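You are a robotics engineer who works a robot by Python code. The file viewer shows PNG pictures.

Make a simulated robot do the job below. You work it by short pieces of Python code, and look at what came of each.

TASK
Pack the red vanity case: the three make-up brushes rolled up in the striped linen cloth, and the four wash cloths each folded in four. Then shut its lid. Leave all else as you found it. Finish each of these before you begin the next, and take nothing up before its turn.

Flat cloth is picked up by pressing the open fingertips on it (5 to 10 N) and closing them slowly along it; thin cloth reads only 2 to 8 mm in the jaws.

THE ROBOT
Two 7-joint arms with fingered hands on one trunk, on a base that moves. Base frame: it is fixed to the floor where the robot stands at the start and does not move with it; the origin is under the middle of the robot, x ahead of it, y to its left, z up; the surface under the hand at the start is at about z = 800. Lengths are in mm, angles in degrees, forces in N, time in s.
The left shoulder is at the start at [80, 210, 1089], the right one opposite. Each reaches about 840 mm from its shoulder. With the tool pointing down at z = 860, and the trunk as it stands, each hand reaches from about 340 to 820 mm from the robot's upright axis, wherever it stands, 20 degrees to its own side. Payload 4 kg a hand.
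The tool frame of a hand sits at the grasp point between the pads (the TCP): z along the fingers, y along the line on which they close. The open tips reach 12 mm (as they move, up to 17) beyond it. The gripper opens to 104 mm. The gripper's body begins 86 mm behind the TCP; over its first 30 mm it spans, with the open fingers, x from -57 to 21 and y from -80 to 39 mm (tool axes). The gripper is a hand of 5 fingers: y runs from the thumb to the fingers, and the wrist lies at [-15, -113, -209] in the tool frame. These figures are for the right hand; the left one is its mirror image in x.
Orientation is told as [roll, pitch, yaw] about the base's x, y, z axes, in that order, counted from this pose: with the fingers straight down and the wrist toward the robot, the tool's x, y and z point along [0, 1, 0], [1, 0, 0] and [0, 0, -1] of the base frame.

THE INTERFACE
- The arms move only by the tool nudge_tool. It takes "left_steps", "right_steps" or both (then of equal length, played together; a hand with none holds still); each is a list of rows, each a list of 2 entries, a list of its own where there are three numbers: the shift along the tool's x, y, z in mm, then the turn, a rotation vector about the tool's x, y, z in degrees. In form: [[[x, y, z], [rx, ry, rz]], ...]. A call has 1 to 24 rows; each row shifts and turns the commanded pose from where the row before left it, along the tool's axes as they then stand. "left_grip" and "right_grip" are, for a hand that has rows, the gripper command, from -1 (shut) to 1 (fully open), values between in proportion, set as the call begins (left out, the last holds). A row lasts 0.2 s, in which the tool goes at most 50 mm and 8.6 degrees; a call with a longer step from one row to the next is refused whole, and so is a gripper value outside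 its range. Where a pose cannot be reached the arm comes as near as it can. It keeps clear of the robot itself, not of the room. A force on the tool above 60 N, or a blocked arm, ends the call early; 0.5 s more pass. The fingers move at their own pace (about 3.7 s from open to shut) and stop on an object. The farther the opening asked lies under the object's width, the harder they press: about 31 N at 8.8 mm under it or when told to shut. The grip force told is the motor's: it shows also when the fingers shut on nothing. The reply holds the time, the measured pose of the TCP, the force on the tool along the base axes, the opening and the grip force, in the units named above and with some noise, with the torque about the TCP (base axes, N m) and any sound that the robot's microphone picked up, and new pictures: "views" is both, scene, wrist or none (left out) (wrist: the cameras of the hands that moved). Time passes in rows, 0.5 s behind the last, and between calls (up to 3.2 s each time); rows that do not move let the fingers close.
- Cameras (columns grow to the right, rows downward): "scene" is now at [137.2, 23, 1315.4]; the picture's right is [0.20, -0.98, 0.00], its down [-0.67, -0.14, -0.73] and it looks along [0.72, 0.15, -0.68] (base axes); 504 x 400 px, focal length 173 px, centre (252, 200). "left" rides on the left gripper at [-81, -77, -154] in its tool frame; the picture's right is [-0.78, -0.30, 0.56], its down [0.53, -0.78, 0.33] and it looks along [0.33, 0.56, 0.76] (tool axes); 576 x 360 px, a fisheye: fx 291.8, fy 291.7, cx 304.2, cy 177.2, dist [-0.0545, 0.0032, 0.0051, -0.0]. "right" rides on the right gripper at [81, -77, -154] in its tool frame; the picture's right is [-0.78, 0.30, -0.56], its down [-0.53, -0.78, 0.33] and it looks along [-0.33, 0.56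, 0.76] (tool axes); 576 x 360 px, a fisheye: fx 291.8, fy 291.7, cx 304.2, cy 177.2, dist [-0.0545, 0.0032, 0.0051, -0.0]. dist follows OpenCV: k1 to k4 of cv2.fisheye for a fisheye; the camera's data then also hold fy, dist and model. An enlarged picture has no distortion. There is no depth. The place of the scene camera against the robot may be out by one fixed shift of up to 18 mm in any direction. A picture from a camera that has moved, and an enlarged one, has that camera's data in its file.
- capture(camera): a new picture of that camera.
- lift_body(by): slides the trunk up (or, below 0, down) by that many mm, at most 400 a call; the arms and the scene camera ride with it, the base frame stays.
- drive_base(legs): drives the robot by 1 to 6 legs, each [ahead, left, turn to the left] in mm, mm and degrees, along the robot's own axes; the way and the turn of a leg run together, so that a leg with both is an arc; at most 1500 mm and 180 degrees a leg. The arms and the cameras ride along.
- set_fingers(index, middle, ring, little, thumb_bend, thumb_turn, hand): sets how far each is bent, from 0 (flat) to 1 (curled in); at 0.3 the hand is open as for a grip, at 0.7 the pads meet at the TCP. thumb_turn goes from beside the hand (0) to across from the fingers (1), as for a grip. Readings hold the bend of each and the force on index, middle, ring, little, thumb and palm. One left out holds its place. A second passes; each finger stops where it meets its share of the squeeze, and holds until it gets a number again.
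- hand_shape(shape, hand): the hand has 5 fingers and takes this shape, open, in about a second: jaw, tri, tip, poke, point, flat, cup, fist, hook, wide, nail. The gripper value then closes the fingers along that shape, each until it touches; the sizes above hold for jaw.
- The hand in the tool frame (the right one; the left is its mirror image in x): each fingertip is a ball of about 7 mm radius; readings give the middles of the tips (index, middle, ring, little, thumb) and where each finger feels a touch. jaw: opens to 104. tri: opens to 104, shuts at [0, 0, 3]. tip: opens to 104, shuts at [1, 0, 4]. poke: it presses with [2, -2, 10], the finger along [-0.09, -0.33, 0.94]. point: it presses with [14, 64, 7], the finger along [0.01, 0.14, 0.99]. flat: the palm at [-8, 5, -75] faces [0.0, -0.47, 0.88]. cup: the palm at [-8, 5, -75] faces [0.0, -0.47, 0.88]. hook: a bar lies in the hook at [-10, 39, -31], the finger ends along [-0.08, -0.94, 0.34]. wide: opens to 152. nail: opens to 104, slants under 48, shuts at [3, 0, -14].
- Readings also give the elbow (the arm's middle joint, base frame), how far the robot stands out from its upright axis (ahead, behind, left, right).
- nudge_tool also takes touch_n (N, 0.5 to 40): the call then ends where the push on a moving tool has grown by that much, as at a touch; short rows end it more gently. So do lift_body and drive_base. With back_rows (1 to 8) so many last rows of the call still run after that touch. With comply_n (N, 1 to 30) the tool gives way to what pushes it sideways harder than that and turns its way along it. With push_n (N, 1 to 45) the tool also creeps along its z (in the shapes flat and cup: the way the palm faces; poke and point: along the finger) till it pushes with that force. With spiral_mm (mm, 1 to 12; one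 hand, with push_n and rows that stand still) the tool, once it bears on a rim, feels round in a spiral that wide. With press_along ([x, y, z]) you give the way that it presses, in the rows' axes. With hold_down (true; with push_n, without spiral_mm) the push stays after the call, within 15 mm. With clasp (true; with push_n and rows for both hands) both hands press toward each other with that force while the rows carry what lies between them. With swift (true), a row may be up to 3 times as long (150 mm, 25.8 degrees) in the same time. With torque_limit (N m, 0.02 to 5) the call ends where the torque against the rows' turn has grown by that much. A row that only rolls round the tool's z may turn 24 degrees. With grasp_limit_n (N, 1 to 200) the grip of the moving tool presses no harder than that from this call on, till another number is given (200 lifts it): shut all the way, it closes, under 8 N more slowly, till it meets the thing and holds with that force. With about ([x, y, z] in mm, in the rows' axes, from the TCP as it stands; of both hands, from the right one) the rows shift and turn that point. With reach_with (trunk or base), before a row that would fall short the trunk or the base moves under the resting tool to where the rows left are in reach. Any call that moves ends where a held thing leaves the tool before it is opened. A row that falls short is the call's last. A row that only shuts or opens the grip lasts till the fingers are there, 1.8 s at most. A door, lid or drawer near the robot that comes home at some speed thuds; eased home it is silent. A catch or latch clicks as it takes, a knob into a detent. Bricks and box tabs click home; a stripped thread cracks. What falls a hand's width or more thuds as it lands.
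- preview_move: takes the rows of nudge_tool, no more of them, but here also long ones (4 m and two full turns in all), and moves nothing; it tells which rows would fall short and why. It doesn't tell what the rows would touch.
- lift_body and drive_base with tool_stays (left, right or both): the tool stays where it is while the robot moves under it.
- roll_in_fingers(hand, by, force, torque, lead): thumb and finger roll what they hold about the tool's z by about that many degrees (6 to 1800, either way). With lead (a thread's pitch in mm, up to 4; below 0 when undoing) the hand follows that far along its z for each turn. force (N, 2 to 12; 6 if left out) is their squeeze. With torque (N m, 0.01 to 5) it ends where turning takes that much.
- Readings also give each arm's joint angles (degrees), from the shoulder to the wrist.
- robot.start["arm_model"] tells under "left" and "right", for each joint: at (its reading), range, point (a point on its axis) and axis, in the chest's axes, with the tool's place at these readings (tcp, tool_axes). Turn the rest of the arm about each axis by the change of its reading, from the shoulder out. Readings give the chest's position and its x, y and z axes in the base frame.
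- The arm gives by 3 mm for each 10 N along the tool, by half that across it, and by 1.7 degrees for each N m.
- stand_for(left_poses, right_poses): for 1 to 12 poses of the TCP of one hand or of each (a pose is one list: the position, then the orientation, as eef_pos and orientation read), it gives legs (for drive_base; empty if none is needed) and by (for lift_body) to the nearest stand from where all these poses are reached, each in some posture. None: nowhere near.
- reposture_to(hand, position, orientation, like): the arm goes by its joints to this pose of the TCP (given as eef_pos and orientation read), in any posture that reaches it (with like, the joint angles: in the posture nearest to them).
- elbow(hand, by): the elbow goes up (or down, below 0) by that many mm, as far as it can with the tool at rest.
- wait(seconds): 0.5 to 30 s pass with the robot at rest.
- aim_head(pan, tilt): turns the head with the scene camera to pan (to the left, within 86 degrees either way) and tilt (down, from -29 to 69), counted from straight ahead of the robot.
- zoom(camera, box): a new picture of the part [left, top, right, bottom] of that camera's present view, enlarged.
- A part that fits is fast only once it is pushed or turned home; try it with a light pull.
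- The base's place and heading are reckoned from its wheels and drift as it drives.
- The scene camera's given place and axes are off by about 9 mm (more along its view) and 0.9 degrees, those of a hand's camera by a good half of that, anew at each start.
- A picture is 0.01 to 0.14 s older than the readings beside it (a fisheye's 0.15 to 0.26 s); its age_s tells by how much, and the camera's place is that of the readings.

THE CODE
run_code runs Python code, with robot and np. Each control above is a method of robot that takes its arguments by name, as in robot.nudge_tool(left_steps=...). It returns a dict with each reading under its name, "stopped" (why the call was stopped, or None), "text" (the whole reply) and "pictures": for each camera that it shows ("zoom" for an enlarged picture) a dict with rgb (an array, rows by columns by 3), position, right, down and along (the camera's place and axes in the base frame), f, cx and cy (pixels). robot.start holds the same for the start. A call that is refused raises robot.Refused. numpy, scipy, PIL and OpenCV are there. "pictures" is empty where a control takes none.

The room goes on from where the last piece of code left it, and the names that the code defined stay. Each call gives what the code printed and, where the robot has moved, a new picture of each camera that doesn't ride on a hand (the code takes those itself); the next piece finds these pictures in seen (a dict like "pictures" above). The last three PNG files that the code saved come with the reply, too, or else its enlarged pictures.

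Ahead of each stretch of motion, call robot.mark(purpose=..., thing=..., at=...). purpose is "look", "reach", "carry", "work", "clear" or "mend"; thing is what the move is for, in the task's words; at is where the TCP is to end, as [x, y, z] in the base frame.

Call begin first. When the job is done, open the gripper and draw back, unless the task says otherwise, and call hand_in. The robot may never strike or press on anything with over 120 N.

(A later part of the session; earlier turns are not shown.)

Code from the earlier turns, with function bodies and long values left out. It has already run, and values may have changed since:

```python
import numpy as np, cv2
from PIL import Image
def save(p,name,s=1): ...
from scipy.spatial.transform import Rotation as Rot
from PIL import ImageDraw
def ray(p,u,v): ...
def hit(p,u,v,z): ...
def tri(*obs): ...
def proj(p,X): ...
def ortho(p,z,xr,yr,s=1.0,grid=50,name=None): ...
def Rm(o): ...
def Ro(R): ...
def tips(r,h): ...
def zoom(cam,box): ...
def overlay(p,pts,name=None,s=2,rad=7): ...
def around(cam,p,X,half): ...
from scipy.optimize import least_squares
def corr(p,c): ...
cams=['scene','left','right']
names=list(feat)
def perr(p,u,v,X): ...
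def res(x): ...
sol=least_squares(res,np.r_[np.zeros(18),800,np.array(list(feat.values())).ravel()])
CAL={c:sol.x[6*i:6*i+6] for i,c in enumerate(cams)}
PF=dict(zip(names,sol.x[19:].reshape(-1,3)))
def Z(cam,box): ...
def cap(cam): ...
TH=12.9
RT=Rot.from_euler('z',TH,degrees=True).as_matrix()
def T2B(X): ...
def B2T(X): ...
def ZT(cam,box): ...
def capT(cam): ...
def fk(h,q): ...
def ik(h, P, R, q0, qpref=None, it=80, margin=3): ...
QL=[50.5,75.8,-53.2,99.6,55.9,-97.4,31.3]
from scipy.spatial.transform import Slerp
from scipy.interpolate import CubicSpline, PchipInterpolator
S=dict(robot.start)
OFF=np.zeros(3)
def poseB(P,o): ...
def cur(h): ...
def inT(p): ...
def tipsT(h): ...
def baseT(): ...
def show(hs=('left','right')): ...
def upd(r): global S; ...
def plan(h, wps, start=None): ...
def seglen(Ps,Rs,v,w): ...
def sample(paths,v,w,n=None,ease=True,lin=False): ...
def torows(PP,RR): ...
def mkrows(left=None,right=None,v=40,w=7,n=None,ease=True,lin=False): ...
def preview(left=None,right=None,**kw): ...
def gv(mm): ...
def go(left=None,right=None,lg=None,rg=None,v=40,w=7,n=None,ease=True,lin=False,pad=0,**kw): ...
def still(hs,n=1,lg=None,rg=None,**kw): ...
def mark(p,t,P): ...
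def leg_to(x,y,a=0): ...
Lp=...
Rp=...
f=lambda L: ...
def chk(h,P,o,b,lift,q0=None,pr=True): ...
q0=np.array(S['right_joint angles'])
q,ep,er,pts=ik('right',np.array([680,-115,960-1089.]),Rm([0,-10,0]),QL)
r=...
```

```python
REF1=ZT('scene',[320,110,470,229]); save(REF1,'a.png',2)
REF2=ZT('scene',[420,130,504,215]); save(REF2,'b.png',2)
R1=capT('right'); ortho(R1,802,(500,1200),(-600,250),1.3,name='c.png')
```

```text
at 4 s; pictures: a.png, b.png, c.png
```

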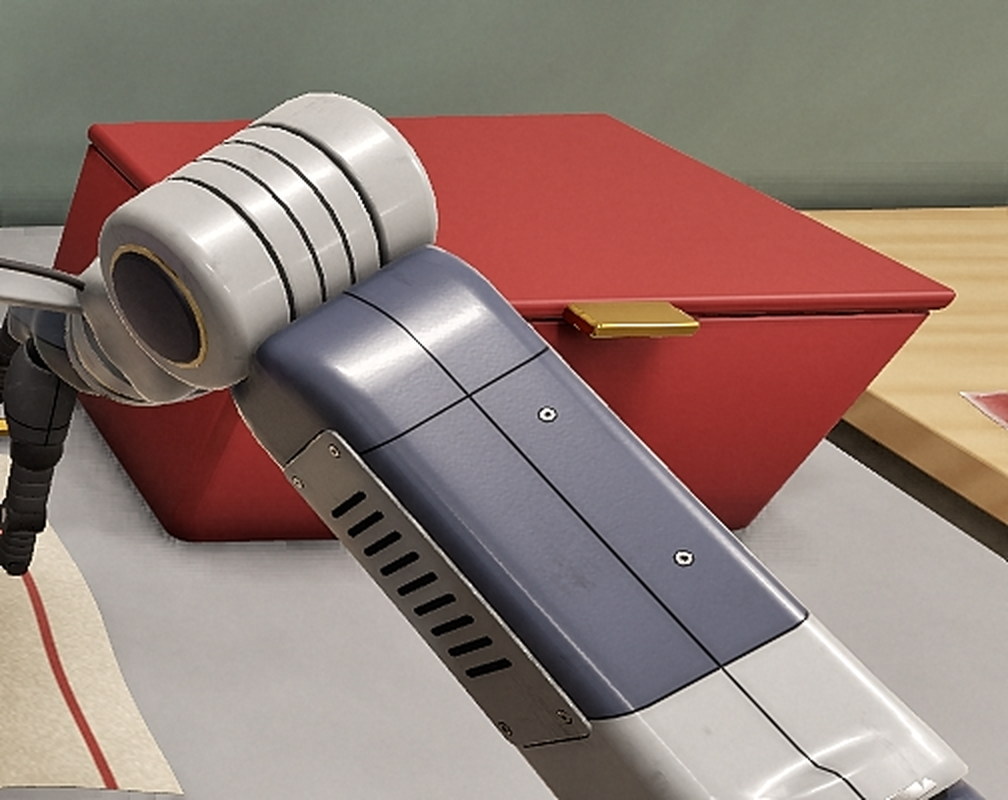

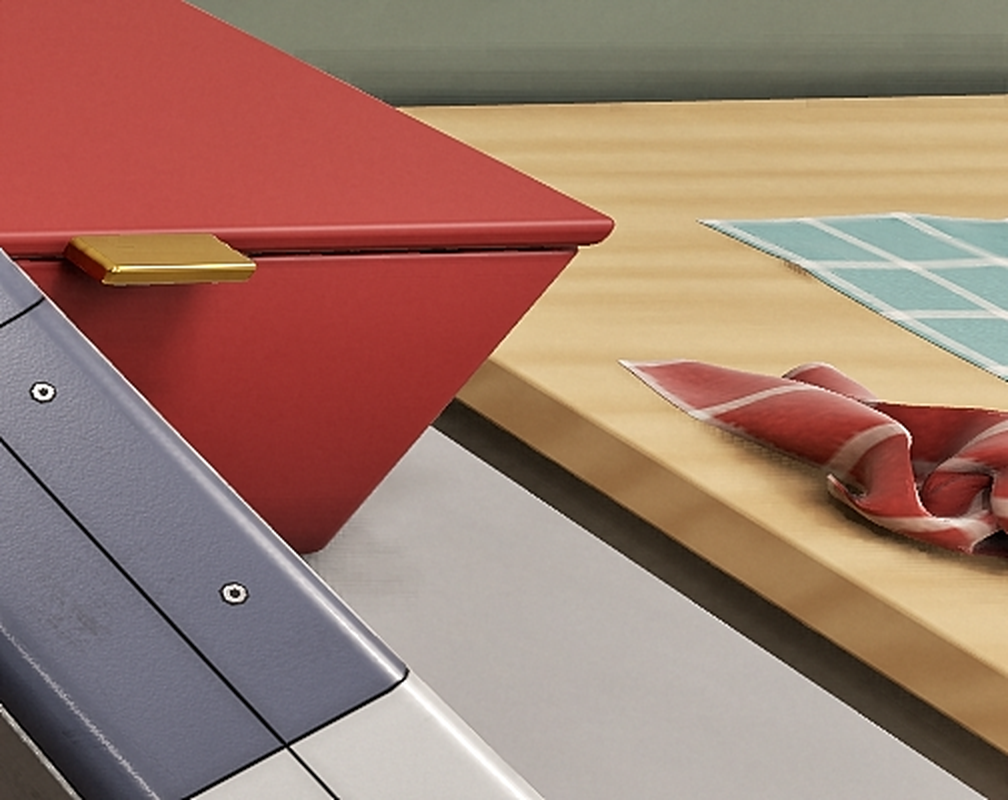

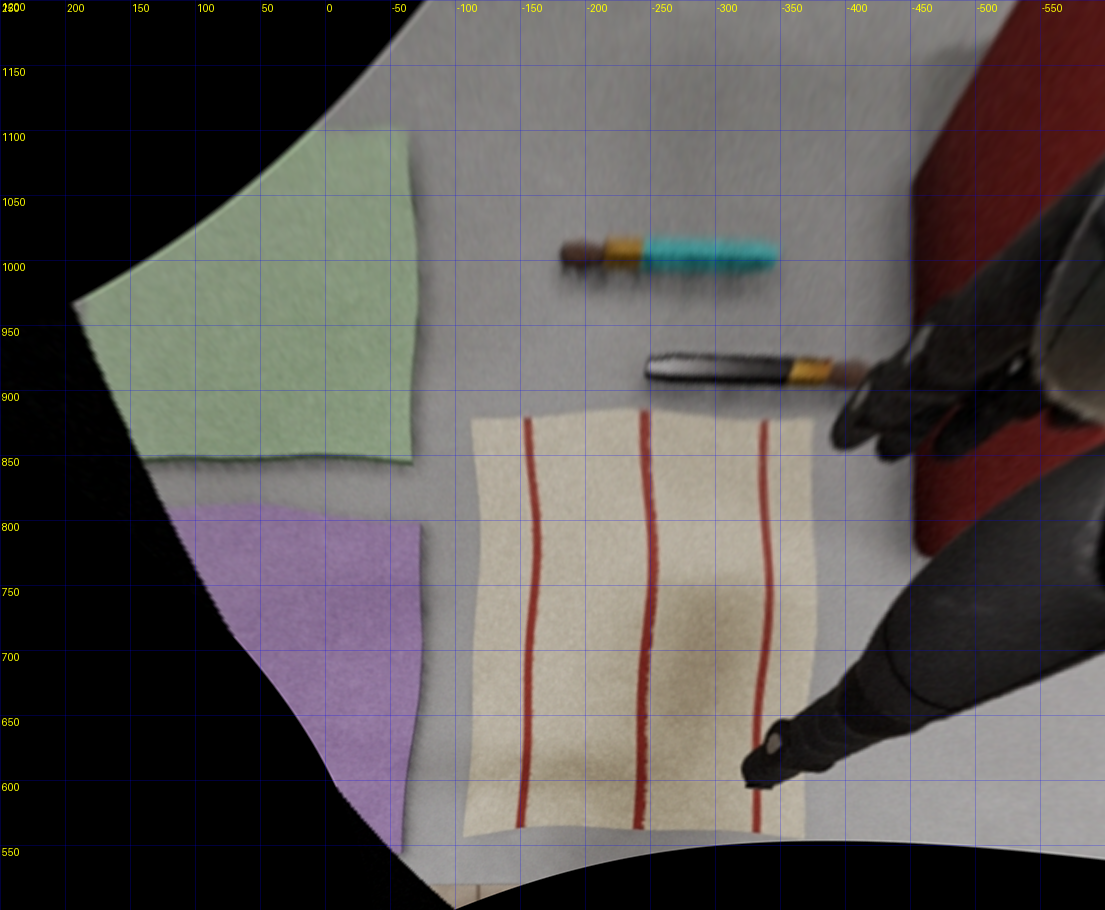

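```python
def drive(x,y,a=0,**kw):
    d,t=leg_to(x,y,a); th=np.radians(t)
    if abs(th)>1e-3: d=Rot.from_euler('z',-th/2).apply([d[0],d[1],0])[:2]*(th/2)/np.sin(th/2)
    r=upd(robot.drive_base(legs=[[float(d[0]),float(d[1]),float(t)]],**kw)); return r
mark('reach','make-up brushes',[928,-283,960])
r=drive(245,-170); show()
Sc=capT('scene'); ortho(ZT('scene',[30,110,474,400]),802,(450,1300),(-900,550),0.85,name='a.png')
```

```text
left [777.7  87.4 980.1] [0.  0.1 0.2] open 103.7 gf 0.1 F [-0.7 -1.8  1.2] ff [0.1, 0.0, 0.1, 0.0, 0.1, 0.1] q [50, 76, -53, 100, 56, -98, 31] el [ 495.  269. 1004.]
right [ 929.4 -284.6  959.5] [ -0.  -10.    0.1] open 103.7 gf 0.0 F [0.7 0.5 1.1] ff [0.1, 0.0, 0.0, 0.0, 0.0, 0.0] q [20, 78, -58, 72, 36, -78, 39] el [ 594. -498. 1015.]
t 7.0 base [ 247.6 -174.3    0.3] chest z 1088.7 stopped None
at 7 s; pictures: scene, a.png
```

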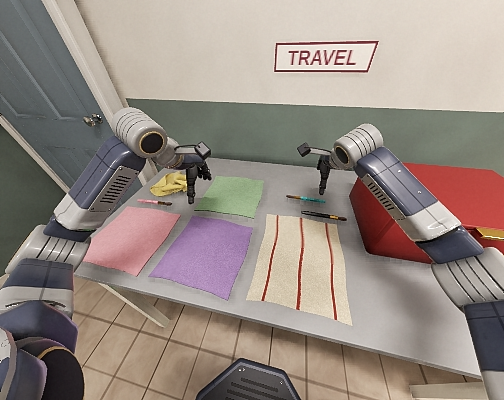

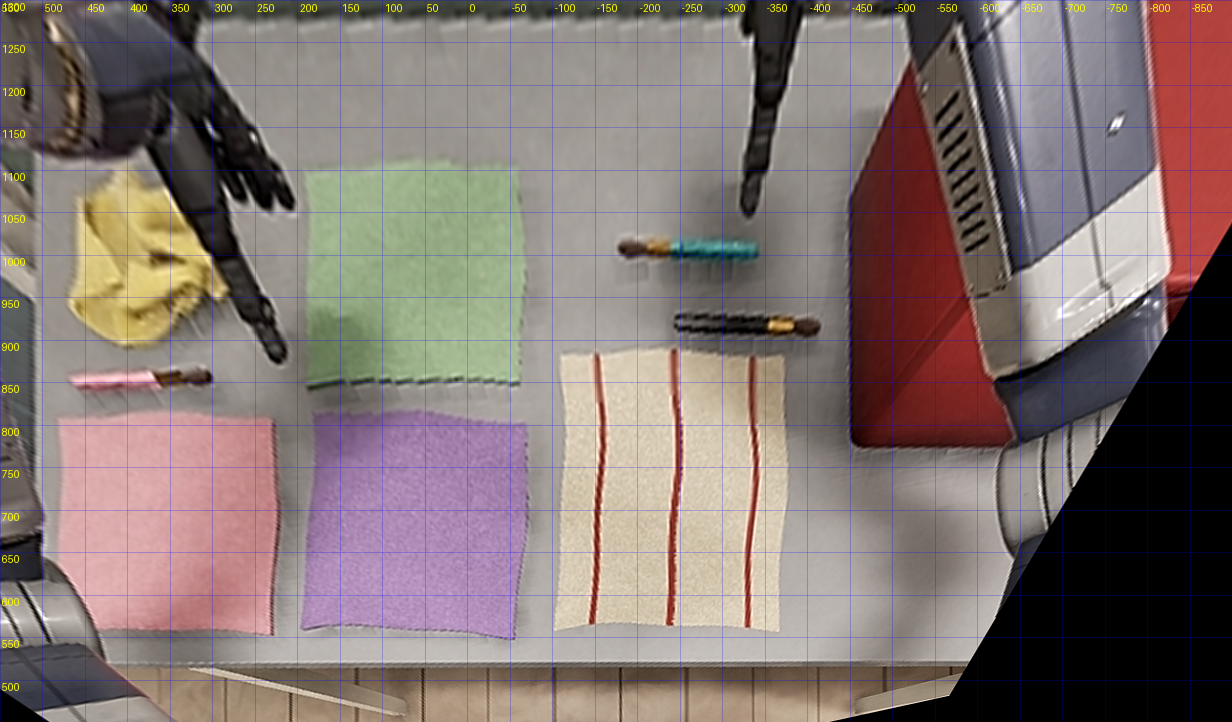

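```python
def montage(cam,feats,name):
    p=robot.capture(camera=cam)['pictures'][cam]; tiles=[]; D={}
    for k,X in feats.items():
        z=around(cam,corr(p,CAL[cam]),X,42 if cam=='scene' else 48)
        if z is None: continue
        u,v=proj(corr(z,CAL[cam]),X); u=int(u);v=int(v)
        im=Image.fromarray(z['rgb']).crop((u-50,v-50,u+50,v+50)).resize((300,300),Image.BICUBIC)
        ImageDraw.Draw(im).text((3,3),k,fill=(0,0,255)); D[k]=(z,u-50,v-50,len(tiles)); tiles.append(im)
    M=Image.new('RGB',(1200,300*((len(tiles)+3)//4)))
    for i,t in enumerate(tiles): M.paste(t,(300*(i%4),300*(i//4)))
    M.save(name); return D
F2={k:X+T2B([4,9,0]) for k,X in PF.items()}
D2={c:montage(c,F2,c+'.png') for c in cams}
```

```text
at 7 s; pictures: scene.png, left.png, right.png
```

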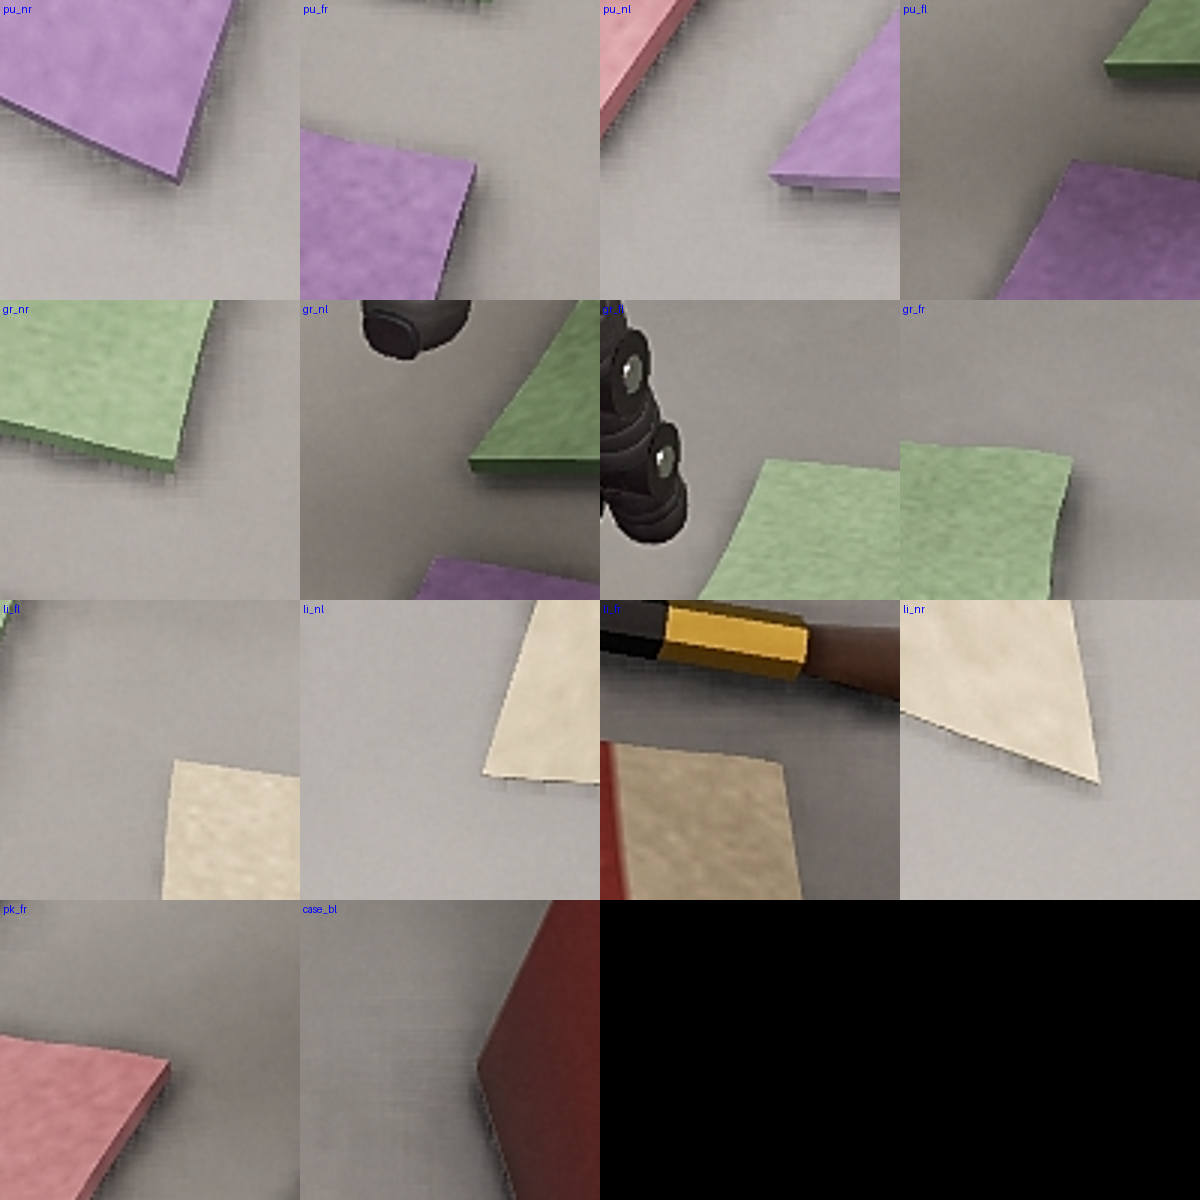

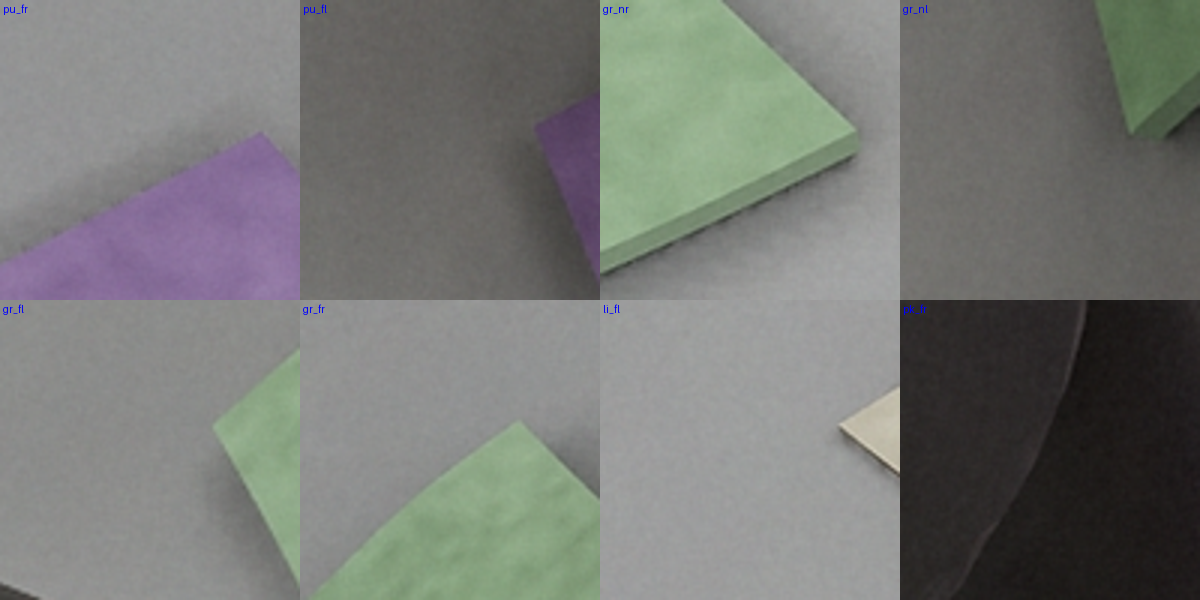

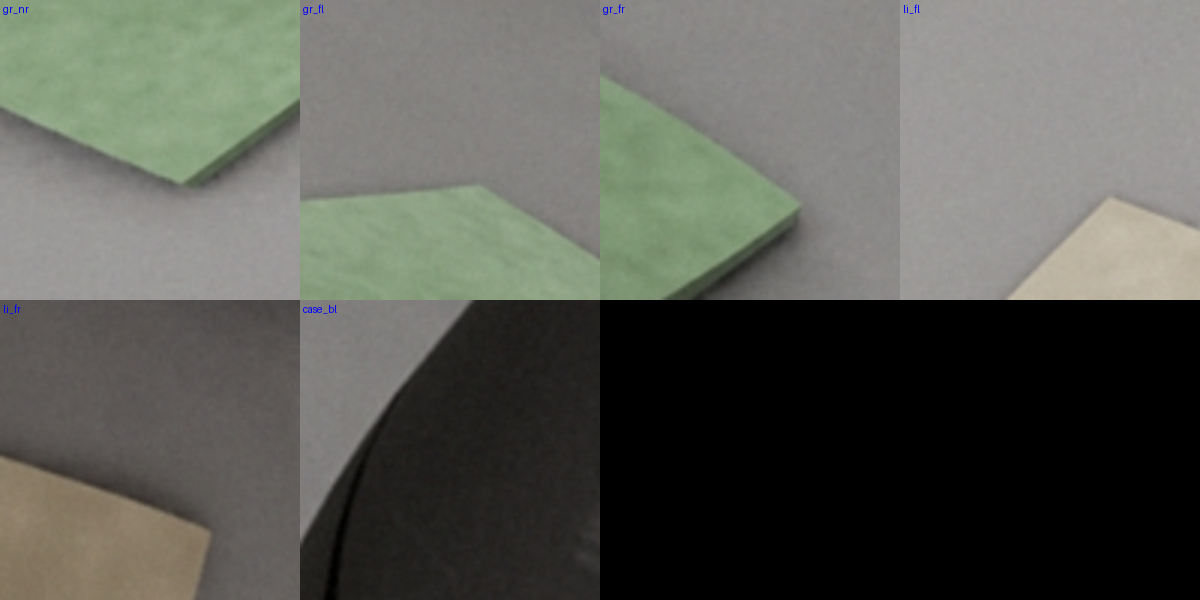

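```python
p2={'scene':{'pu_nr':(177,176),'pu_fr':(475,163),'pu_nl':(768,174),'pu_fl':(1073,160),'gr_nr':(175,460),'gr_nl':(469,459),'gr_fl':(766,459),'gr_fr':(1072,456),'li_fl':(175,759),'li_nl':(483,773),'li_fr':(782,764),'li_nr':(1099,783),'pk_fr':(170,1060),'case_bl':(477,1070)},
'left':{'pu_fr':(262,131),'pu_fl':(533,127),'gr_nr':(858,131),'gr_nl':(1129,133),'gr_fl':(212,427),'gr_fr':(519,420),'li_fl':(838,425)},
'right':{'gr_nr':(183,183),'gr_fl':(479,184),'gr_fr':(801,205),'li_fl':(1110,196),'li_fr':(211,530)}}
OBS2=[]
for cam in p2:
    for k,uv in p2[cam].items():
        z,u0,v0,i=D2[cam][k]; OBS2.append((cam,z,k,u0+(uv[0]-300*(i%4))/3-0.5,v0+(uv[1]-300*(i//4))/3-0.5))
c0=np.r_[S['robot x, y, heading'][:2],0]
def res2(x):
    d=x[-3:]; x=x[:-3]; out=list(res(x)); C={c:x[6*i:6*i+6] for i,c in enumerate(cams)}; P=x[19:].reshape(-1,3)
    Q=Rot.from_euler('z',d[2],degrees=True).apply(P-c0)+c0+[d[0],d[1],0]
    for cam,p,k,u,v in OBS2: out+=list(perr(corr(p,C[cam]),u,v,Q[names.index(k)])/0.7)
    return np.array(out+list(d/[20,20,2]))
sol2=least_squares(res2,np.r_[sol.x,0,0,0]); x=sol2.x
CAL={c:x[6*i:6*i+6] for i,c in enumerate(cams)}
print({c:v.round(2).tolist() for c,v in CAL.items()},x[18],sol2.cost,'drift',B2T([x[-3],x[-2],0]),x[-1])
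PF=dict(zip(names,x[19:-3].reshape(-1,3)))
for k in PF: print(k,B2T(PF[k]).round(1),end='; ')
```

```text
{'scene': [11.87, -6.52, 17.78, 0.73, -0.85, 0.33], 'left': [-3.49, 0.33, 1.27, -0.31, 0.0, 0.34], 'right': [-0.8, -2.46, -6.48, -0.24, 0.32, 0.28]} 799.7632629533107 43.33624579922034 drift [1.9 4.8 0. ] -0.10405921470840658
pu_nr [544.7 -60.  804.6]; pu_fr [795.6 -75.9 805.2]; pu_nl [557.5 189.5 804.5]; pu_fl [808.3 173.3 804.7]; gr_nr [842.4 -69.8 805.1]; gr_nl [837.7 179.7 804.8]; gr_fl [1089.   180.7  805.1]; gr_fr [1092.8  -67.9  805.1]; li_fl [ 878.3 -114.7  800.8]; li_nl [ 556.5 -106.2  800.5]; li_fr [ 876.  -378.1  801. ]; li_nr [ 553.5 -370.3  801.3]; pk_fr [802.6 220.5 804.5]; case_bl [1057.9 -454.7  801.4];
at 7 s; pictures: none, as the robot has not moved
```

```python
OFF=np.array([-1.9,-4.8,0])
def view(cam,xr,yr,z=802,s=3,grid=20,name=None):
    p=capT(cam); C=np.array([[x,y,z] for x in xr for y in yr]+[[np.mean(xr),y,z] for y in yr]+[[x,np.mean(yr),z] for x in xr],float); uv=proj(p,C); H,W=p['rgb'].shape[:2]
    lo=np.clip(uv.min(0)-3,0,[W,H]); hi=np.clip(uv.max(0)+3,0,[W,H])
    if (hi-lo).min()>8 and (cam=='scene' or (hi-lo).max()<260): p=ZT(cam,[*lo,*hi])
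    return ortho(p,z,xr,yr,s,grid,name)
def stack(ims,name,vert=True):
    if vert:
        M=Image.new('RGB',(max(i.width for i in ims),sum(i.height for i in ims))); o=0
        for i in ims: M.paste(i,(0,o)); o+=i.height
    else:
        M=Image.new('RGB',(sum(i.width for i in ims),max(i.height for i in ims))); o=0
        for i in ims: M.paste(i,(o,0)); o+=i.width
    M.save(name)
stack([view('scene',(790,910),(260,490),806.5,4)],'a.png')
stack([view('scene',(870,1030),(-440,-160),806.5,3.5),view('right',(870,1030),(-440,-160),806.5,3.5)],'b.png')
save(ZT('scene',[135,155,219,222]),'c.png',2)
```

```text
at 7 s; pictures: a.png, b.png, c.png
```

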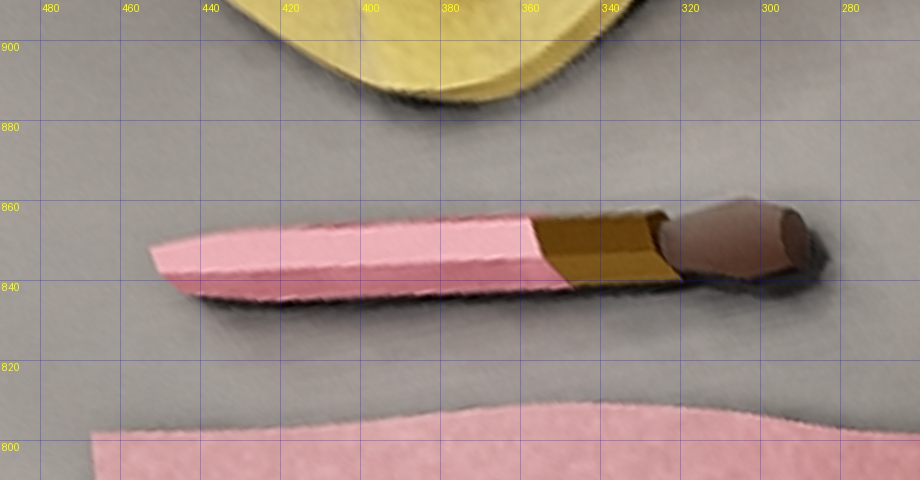

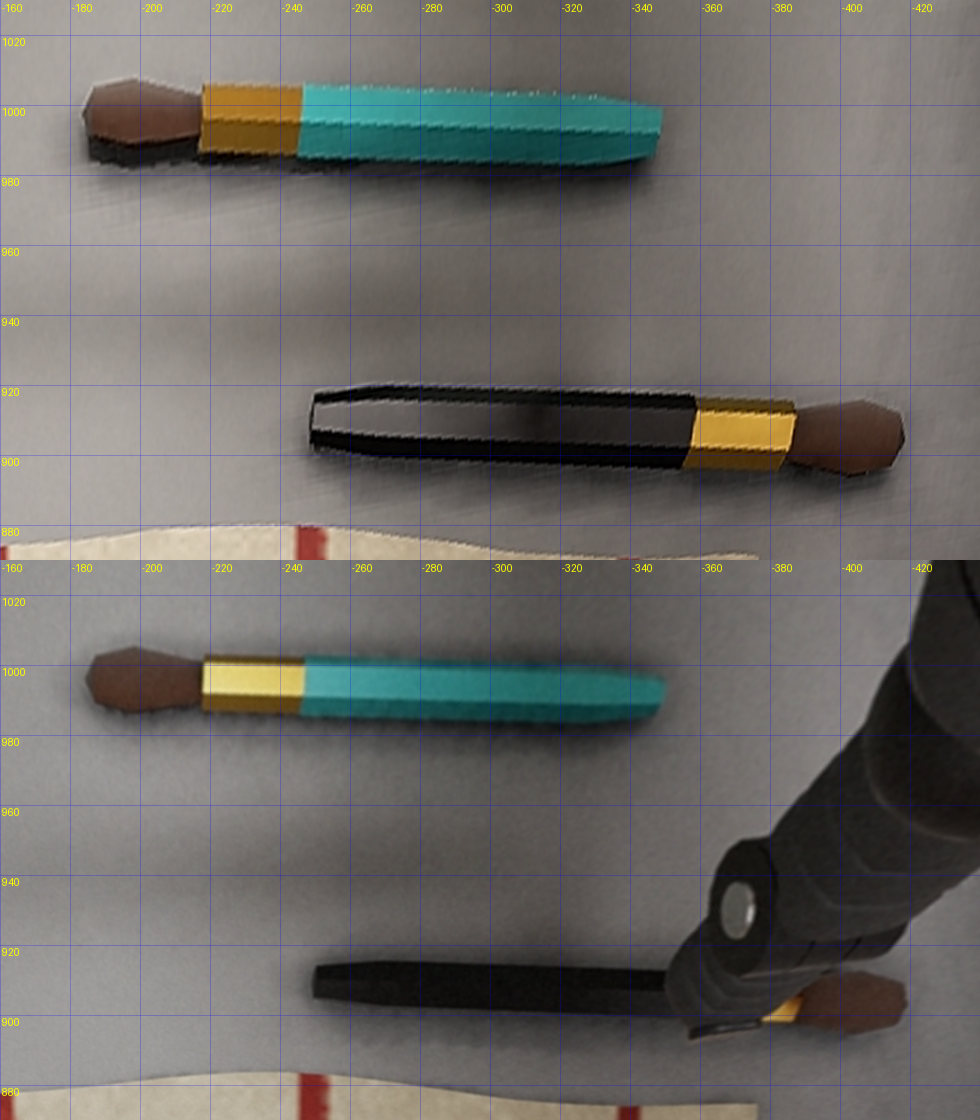

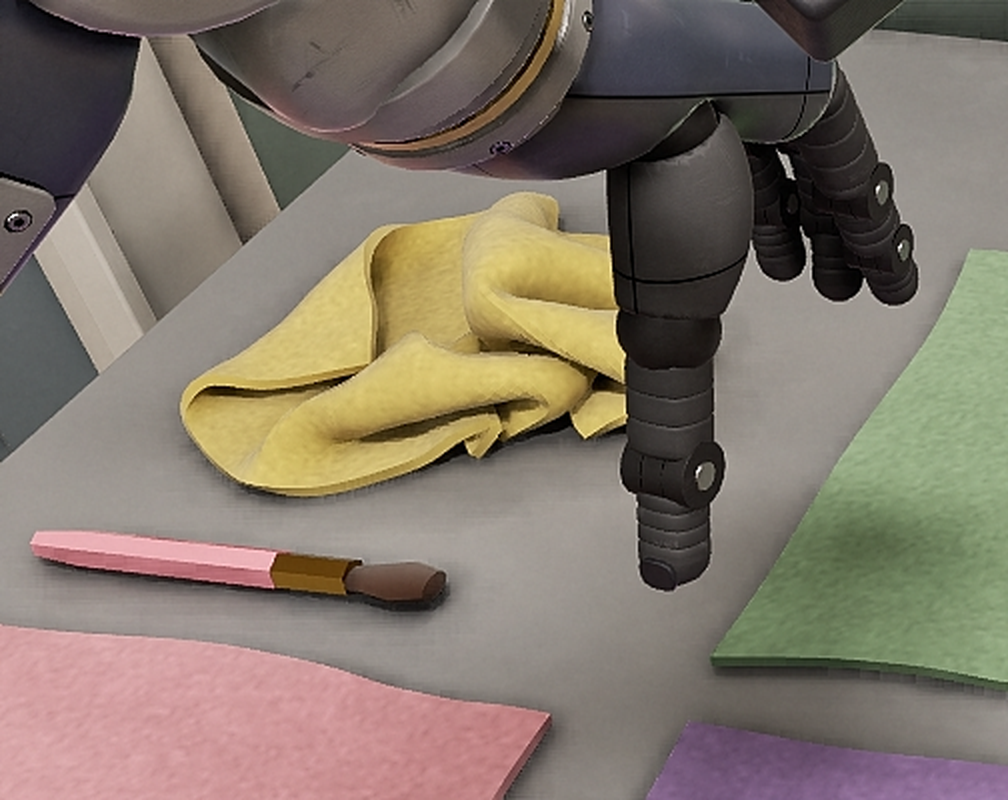

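```python
mark('reach','pink and black make-up brushes',[846,368,850])
go(left=[([820,290,915],[0,0,2]),([846.5,368,850],[0,0,2.3])],right=[([915,-315,900],[0,-3,-1.5]),([906.8,-326,850],[0,0,-2])],lg=32,rg=32,v=32,pad=2)
show(); print(S['left_fingertips'],S['right_fingertips'])
def handview(h,name,half=70,pts=None):
    z=ZT(h,[304-half,200-half,304+half,200+half]); overlay(z,tipsT(h) if pts is None else pts,name,s=1.5); return z
stack([view('left',(790,910),(260,490),806.5,4),view('right',(850,970),(-440,-210),806.5,4)],'a.png')
```

```text
left [845.6 367.9 851.1] [-0.1 -0.1  2.4] open 33.8 gf 0.0 F [ 1.  -2.1  0. ] ff [0.0, 0.1, 0.1, 0.0, 0.1, 0.0] q [58, 71, -49, 47, 60, -69, -22] el [459. 282. 978.]
right [ 906.8 -325.6  850.3] [-0.  -0.2 -1.9] open 33.6 gf 0.0 F [ 1.1 -1.7 -0.3] ff [0.0, 0.1, 0.0, 0.0, 0.0, 0.0] q [24, 68, -62, 70, 36, -76, 37] el [ 569. -512.  967.]
t 10.5 base [ 245.9 -179.2    0.3] chest z 1089.1 stopped None
[[-5.0, 22.7, 3.8], [11.3, 22.8, 3.2], [27.3, 23.6, -0.1], [42.9, 26.7, -11.8], [0.3, -24.5, 2.9]] [[5.9, 22.1, 4.8], [-10.4, 23.6, 3.5], [-26.9, 23.3, 0.3], [-42.3, 26.1, -12.3], [0.7, -23.9, 2.9]]
at 11 s; pictures: scene, a.png
```

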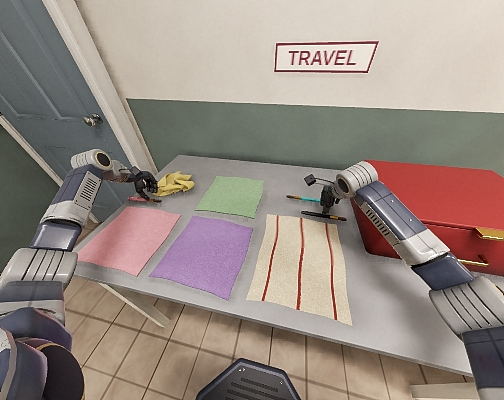

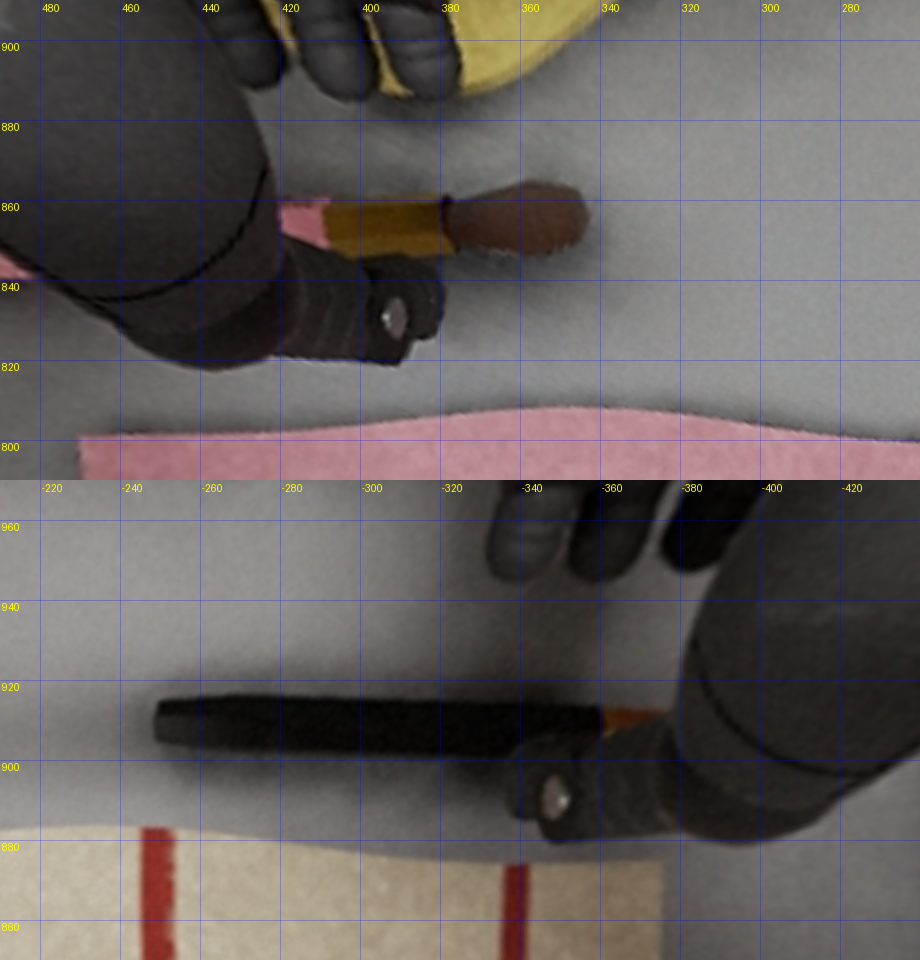

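```python
stack([view('scene',(780,930),(260,540),806.5,3.5),view('left',(780,930),(260,540),806.5,3.5)],'a.png')
save(ZT('scene',[105,155,205,234]),'b.png',2)
save(capT('left'),'c.png',2)
print(S['text'][-600:])
```

```text
8], [-10.4, 23.6, 3.5], [-26.9, 23.3, 0.3], [-42.3, 26.1, -12.3], [0.7, -23.9, 2.9]]
right_joint angles: [24.4, 67.7, -61.9, 70.0, 35.9, -76.1, 36.9]
right_elbow: [669.0, -372.0, 967.0]
left joints allow a turn about the tool's z of: [30.0, -110.0]
right joints allow a turn about the tool's z of: [90.0, -90.0]
trunk travel left (down, up): [-464.0, 376.0]
robot x, y, heading: [280.5, -114.7, 13.2]
stands out: [720.0, 270.0, 610.0, 420.0]
chest position: [281.2, -112.9, 1089.1]
chest axes: [[0.9742, 0.2257, -0.0032], [-0.2257, 0.9742, -0.001], [0.0029, 0.0016, 1.0]]
head pan, tilt: [11.6, 42.6]
at 11 s; pictures: a.png, b.png, c.png
```

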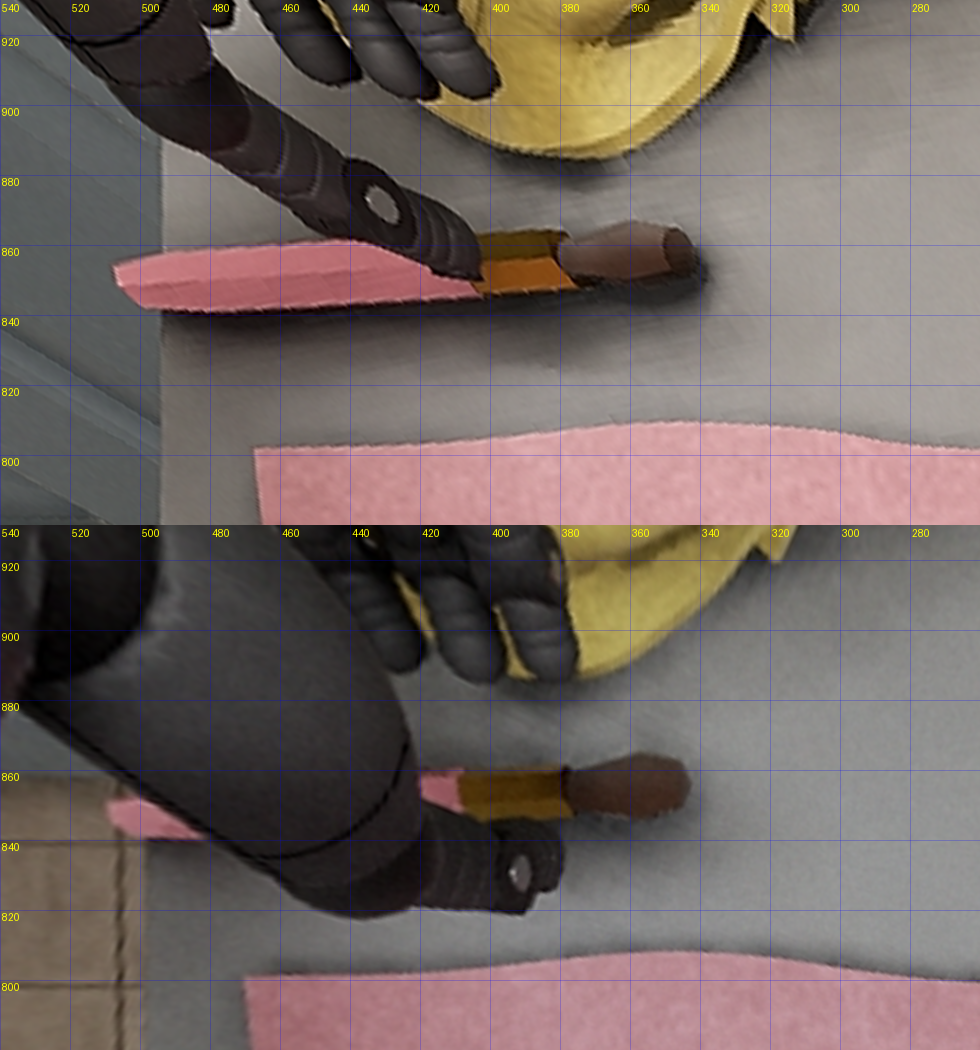

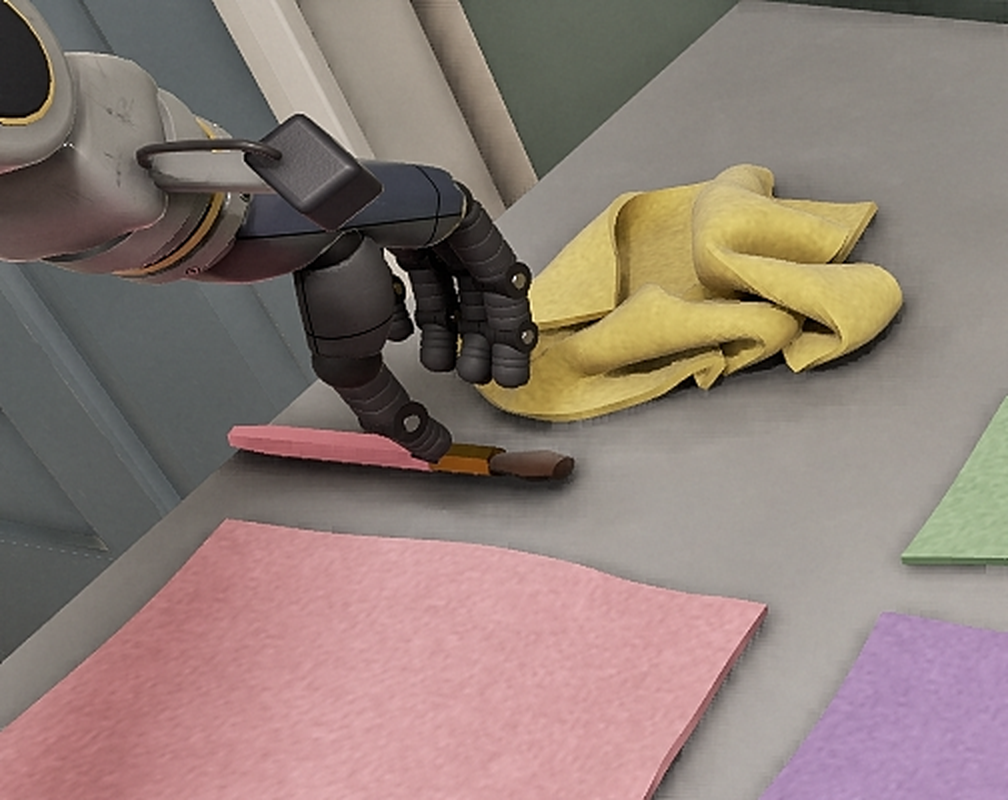

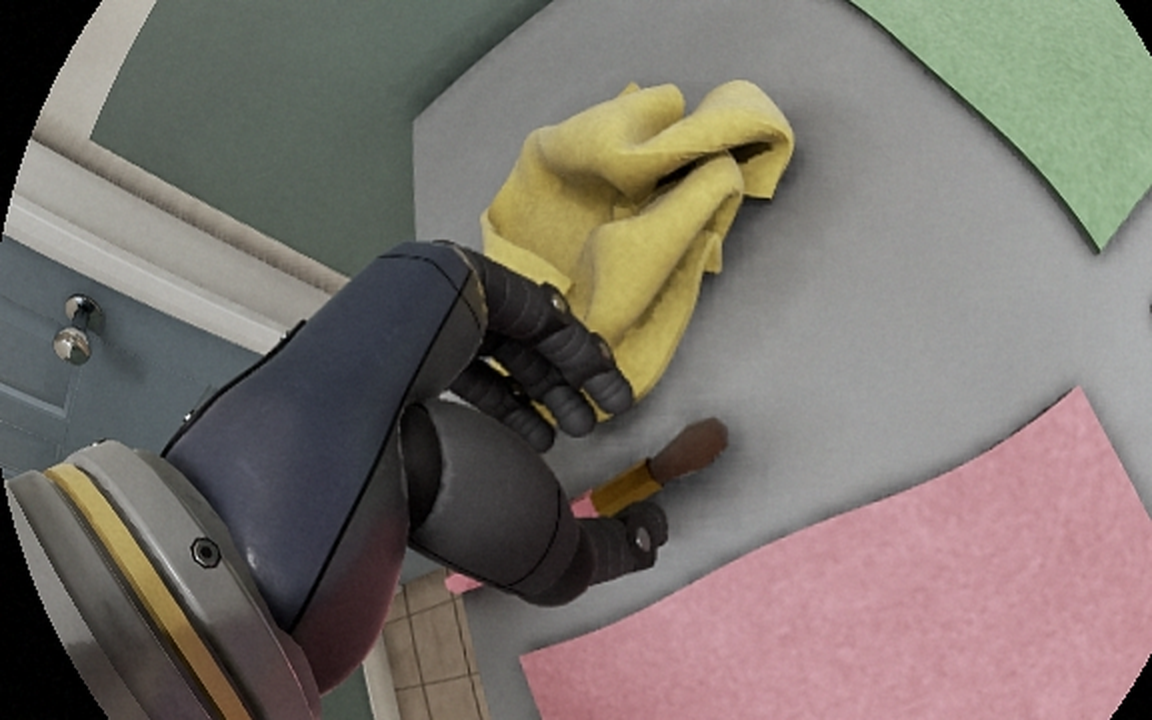

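```python
chk('left',[852.7,420,812],[0,0,2.7],baseT(),0)
mark('reach','pink and black make-up brushes',[852.7,420,813])
go(left=[([852,412,842],[0,0,2.7]),([852.9,420,822],[0,0,2.7])],right=[([908.6,-326,842],[0,0,-1.5]),([908.6,-326,822],[0,0,-1.5])],v=22)
show()
stack([view('left',(800,900),(320,520),806.5,4),view('right',(860,960),(-430,-230),806.5,4)],'a.png')
```

```text
l [853. 420. 812.] [0. 0. 3.] OK [ 52  75 -45  23  65 -61 -39] el [486. 265. 997.] wr [ 736.  430. 1021.]
left [852.7 419.3 821.6] [-0.2  0.   2.3] open 33.8 gf 0.1 F [0.7 0.2 0.7] ff [0.0, 0.0, 0.0, 0.0, 0.1, 0.0] q [53, 75, -44, 26, 64, -63, -37] el [485. 274. 998.]
right [ 907.6 -326.1  822.2] [-0.2  0.3 -1.4] open 33.6 gf 0.0 F [-1.  -2.1  1.1] ff [0.0, 0.0, 0.1, 0.1, 0.1, 0.0] q [24, 65, -63, 68, 34, -73, 36] el [ 563. -510.  954.]
t 12.0 base [ 245.9 -179.2    0.3] chest z 1089.1 stopped None
at 12 s; pictures: scene, a.png
```

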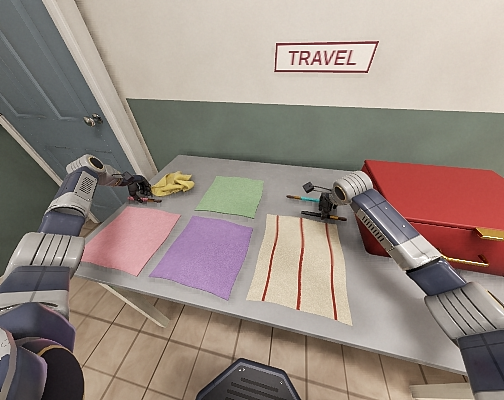

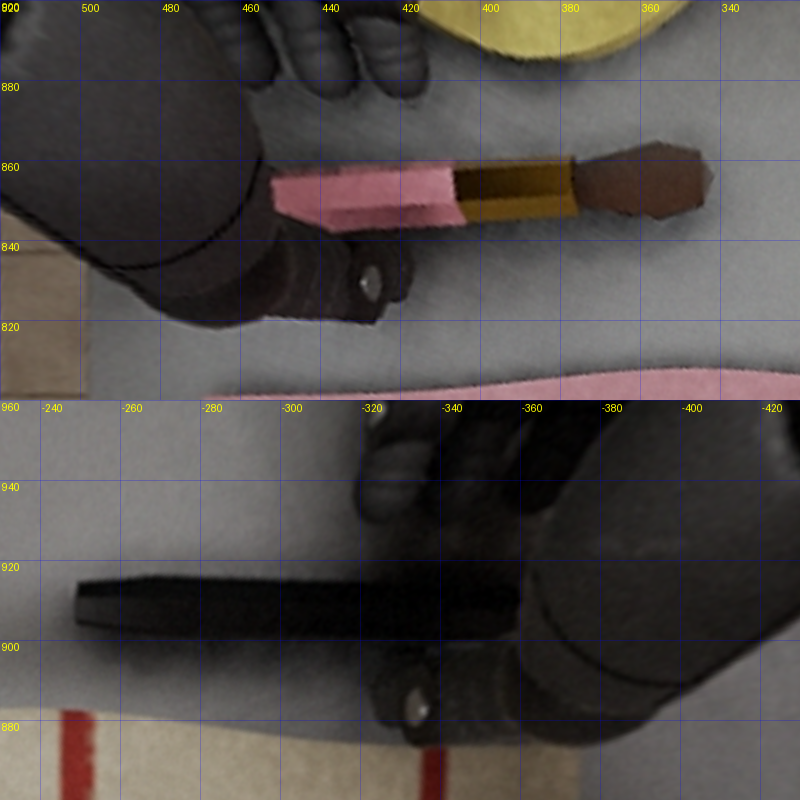

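```python
go(left=[([853,420,810.5],[0,0,2.5])],right=[([908.6,-326,811],[0,0,-1.5])],n=3,ease=False,touch_n=5); show()
print(tipsT('left')[:,2]-7,tipsT('right')[:,2]-7)
```

```text
left [852.8 420.  813.6] [ 0.3 -0.1  2.9] open 30.4 gf 0.2 F [ 2.  -1.8  4.8] ff [1.8, 0.1, 0.0, 0.0, 2.1, 0.0] q [53, 74, -45, 26, 64, -62, -37] el [485. 272. 994.]
right [ 909.  -325.9  812.4] [ 0.4  0.  -1.4] open 31.1 gf 0.1 F [-0.2  0.7  3.9] ff [1.0, 0.0, 0.0, 0.1, 3.1, 0.0] q [24, 64, -63, 68, 34, -71, 36] el [ 561. -509.  948.]
t 13.7 base [ 245.9 -179.2    0.3] chest z 1089.2 stopped None
[802.8 803.5 806.9 818.7 803.7] [800.6 801.8 804.9 817.4 802.5]
at 14 s; pictures: scene
```

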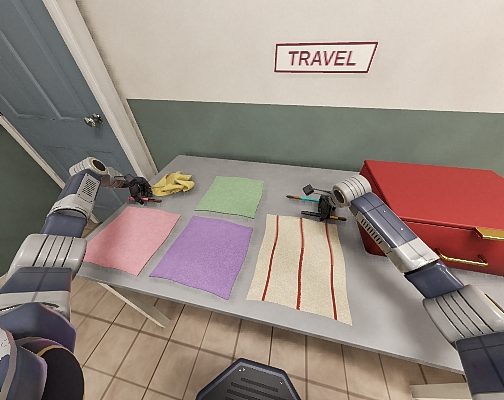

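```python
r=upd(robot.nudge_tool(left_steps=[[[0,0,-1.5],[0,0,0]]]+[[[0,0,0],[0,0,0]]]*3,right_steps=[[[0,0,-1.0],[0,0,0]]]+[[[0,0,0],[0,0,0]]]*3,left_grip=-1,right_grip=-1,grasp_limit_n=12)); show()
print(S['left_fingertips'],S['right_fingertips'])
stack([view('left',(800,900),(320,520),806.5,4),view('right',(860,960),(-430,-230),806.5,4)],'a.png')
```

```text
left [853.3 419.9 813.7] [0.3 0.  2.9] open 9.9 gf 11.8 F [ 2.1 -0.9  1.5] ff [4.4, 0.4, 2.7, 0.0, 6.0, 0.1] q [53, 74, -45, 26, 64, -62, -37] el [486. 271. 994.]
right [ 909.5 -326.4  812.5] [ 0.4 -0.1 -1.4] open 10.1 gf 11.8 F [-0.3 -1.   4.2] ff [4.8, 0.1, 3.2, 0.0, 6.3, 0.0] q [24, 64, -63, 68, 34, -71, 36] el [ 561. -509.  948.]
t 15.0 base [ 245.9 -179.2    0.3] chest z 1089.1 stopped None
[[-5.9, 10.3, 3.5], [11.2, 10.9, 3.1], [27.6, 7.3, 1.4], [43.0, 7.8, -11.9], [0.3, -14.4, 3.8]] [[5.8, 10.2, 4.1], [-11.0, 10.6, 3.5], [-27.4, 7.9, 0.7], [-42.9, 7.2, -12.2], [0.2, -15.9, 3.4]]
at 15 s; pictures: scene, a.png
```

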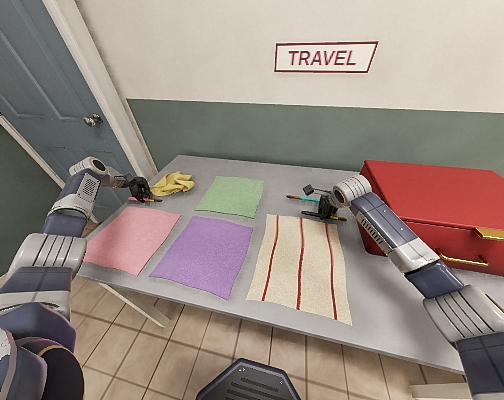

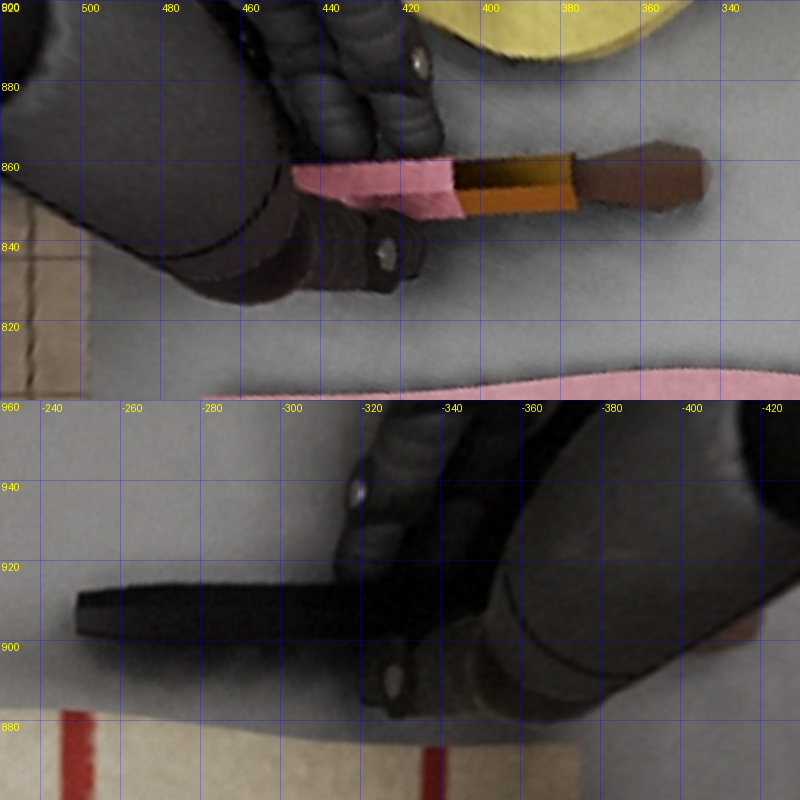

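```python
mark('carry','make-up brushes onto the linen cloth',[814,-239,816])
go(left=[([853,419,835],[0,0,2.9]),([835,330,875],[0,0,2]),([805,160,885],[0,0,1]),([792,60,880],[0,0,0])],
   right=[([909,-326,830],[0,0,-1.4]),([875,-295,848],[0,0,-1]),([822,-246,838],[0,0,0]),([814,-239,820],[0,0,0])],v=36)
show()
stack([view('right',(740,900),(-400,-100),808,3.5),view('scene',(740,900),(-400,-100),808,3.5)],'a.png'); save(capT('left'),'b.png',1.5)
```

```text
left [791.4  59.9 879. ] [ 0.   0.  -0.2] open 7.1 gf 12.1 F [ 0.4 -0.3 -0.2] ff [7.4, 1.9, 2.2, 0.0, 11.8, 0.0] q [50, 61, -62, 100, 42, -88, 31] el [478. 245. 936.]
right [ 813.8 -238.9  818.3] [ 0.1  0.  -0.3] open 8.1 gf 11.8 F [-0.8 -2.1  0.8] ff [7.8, 2.0, 2.3, 0.1, 11.7, 0.0] q [22, 59, -69, 89, 27, -85, 53] el [ 555. -494.  929.]
t 18.4 base [ 245.9 -179.2    0.3] chest z 1089.4 stopped None
at 18 s; pictures: scene, a.png, b.png
```

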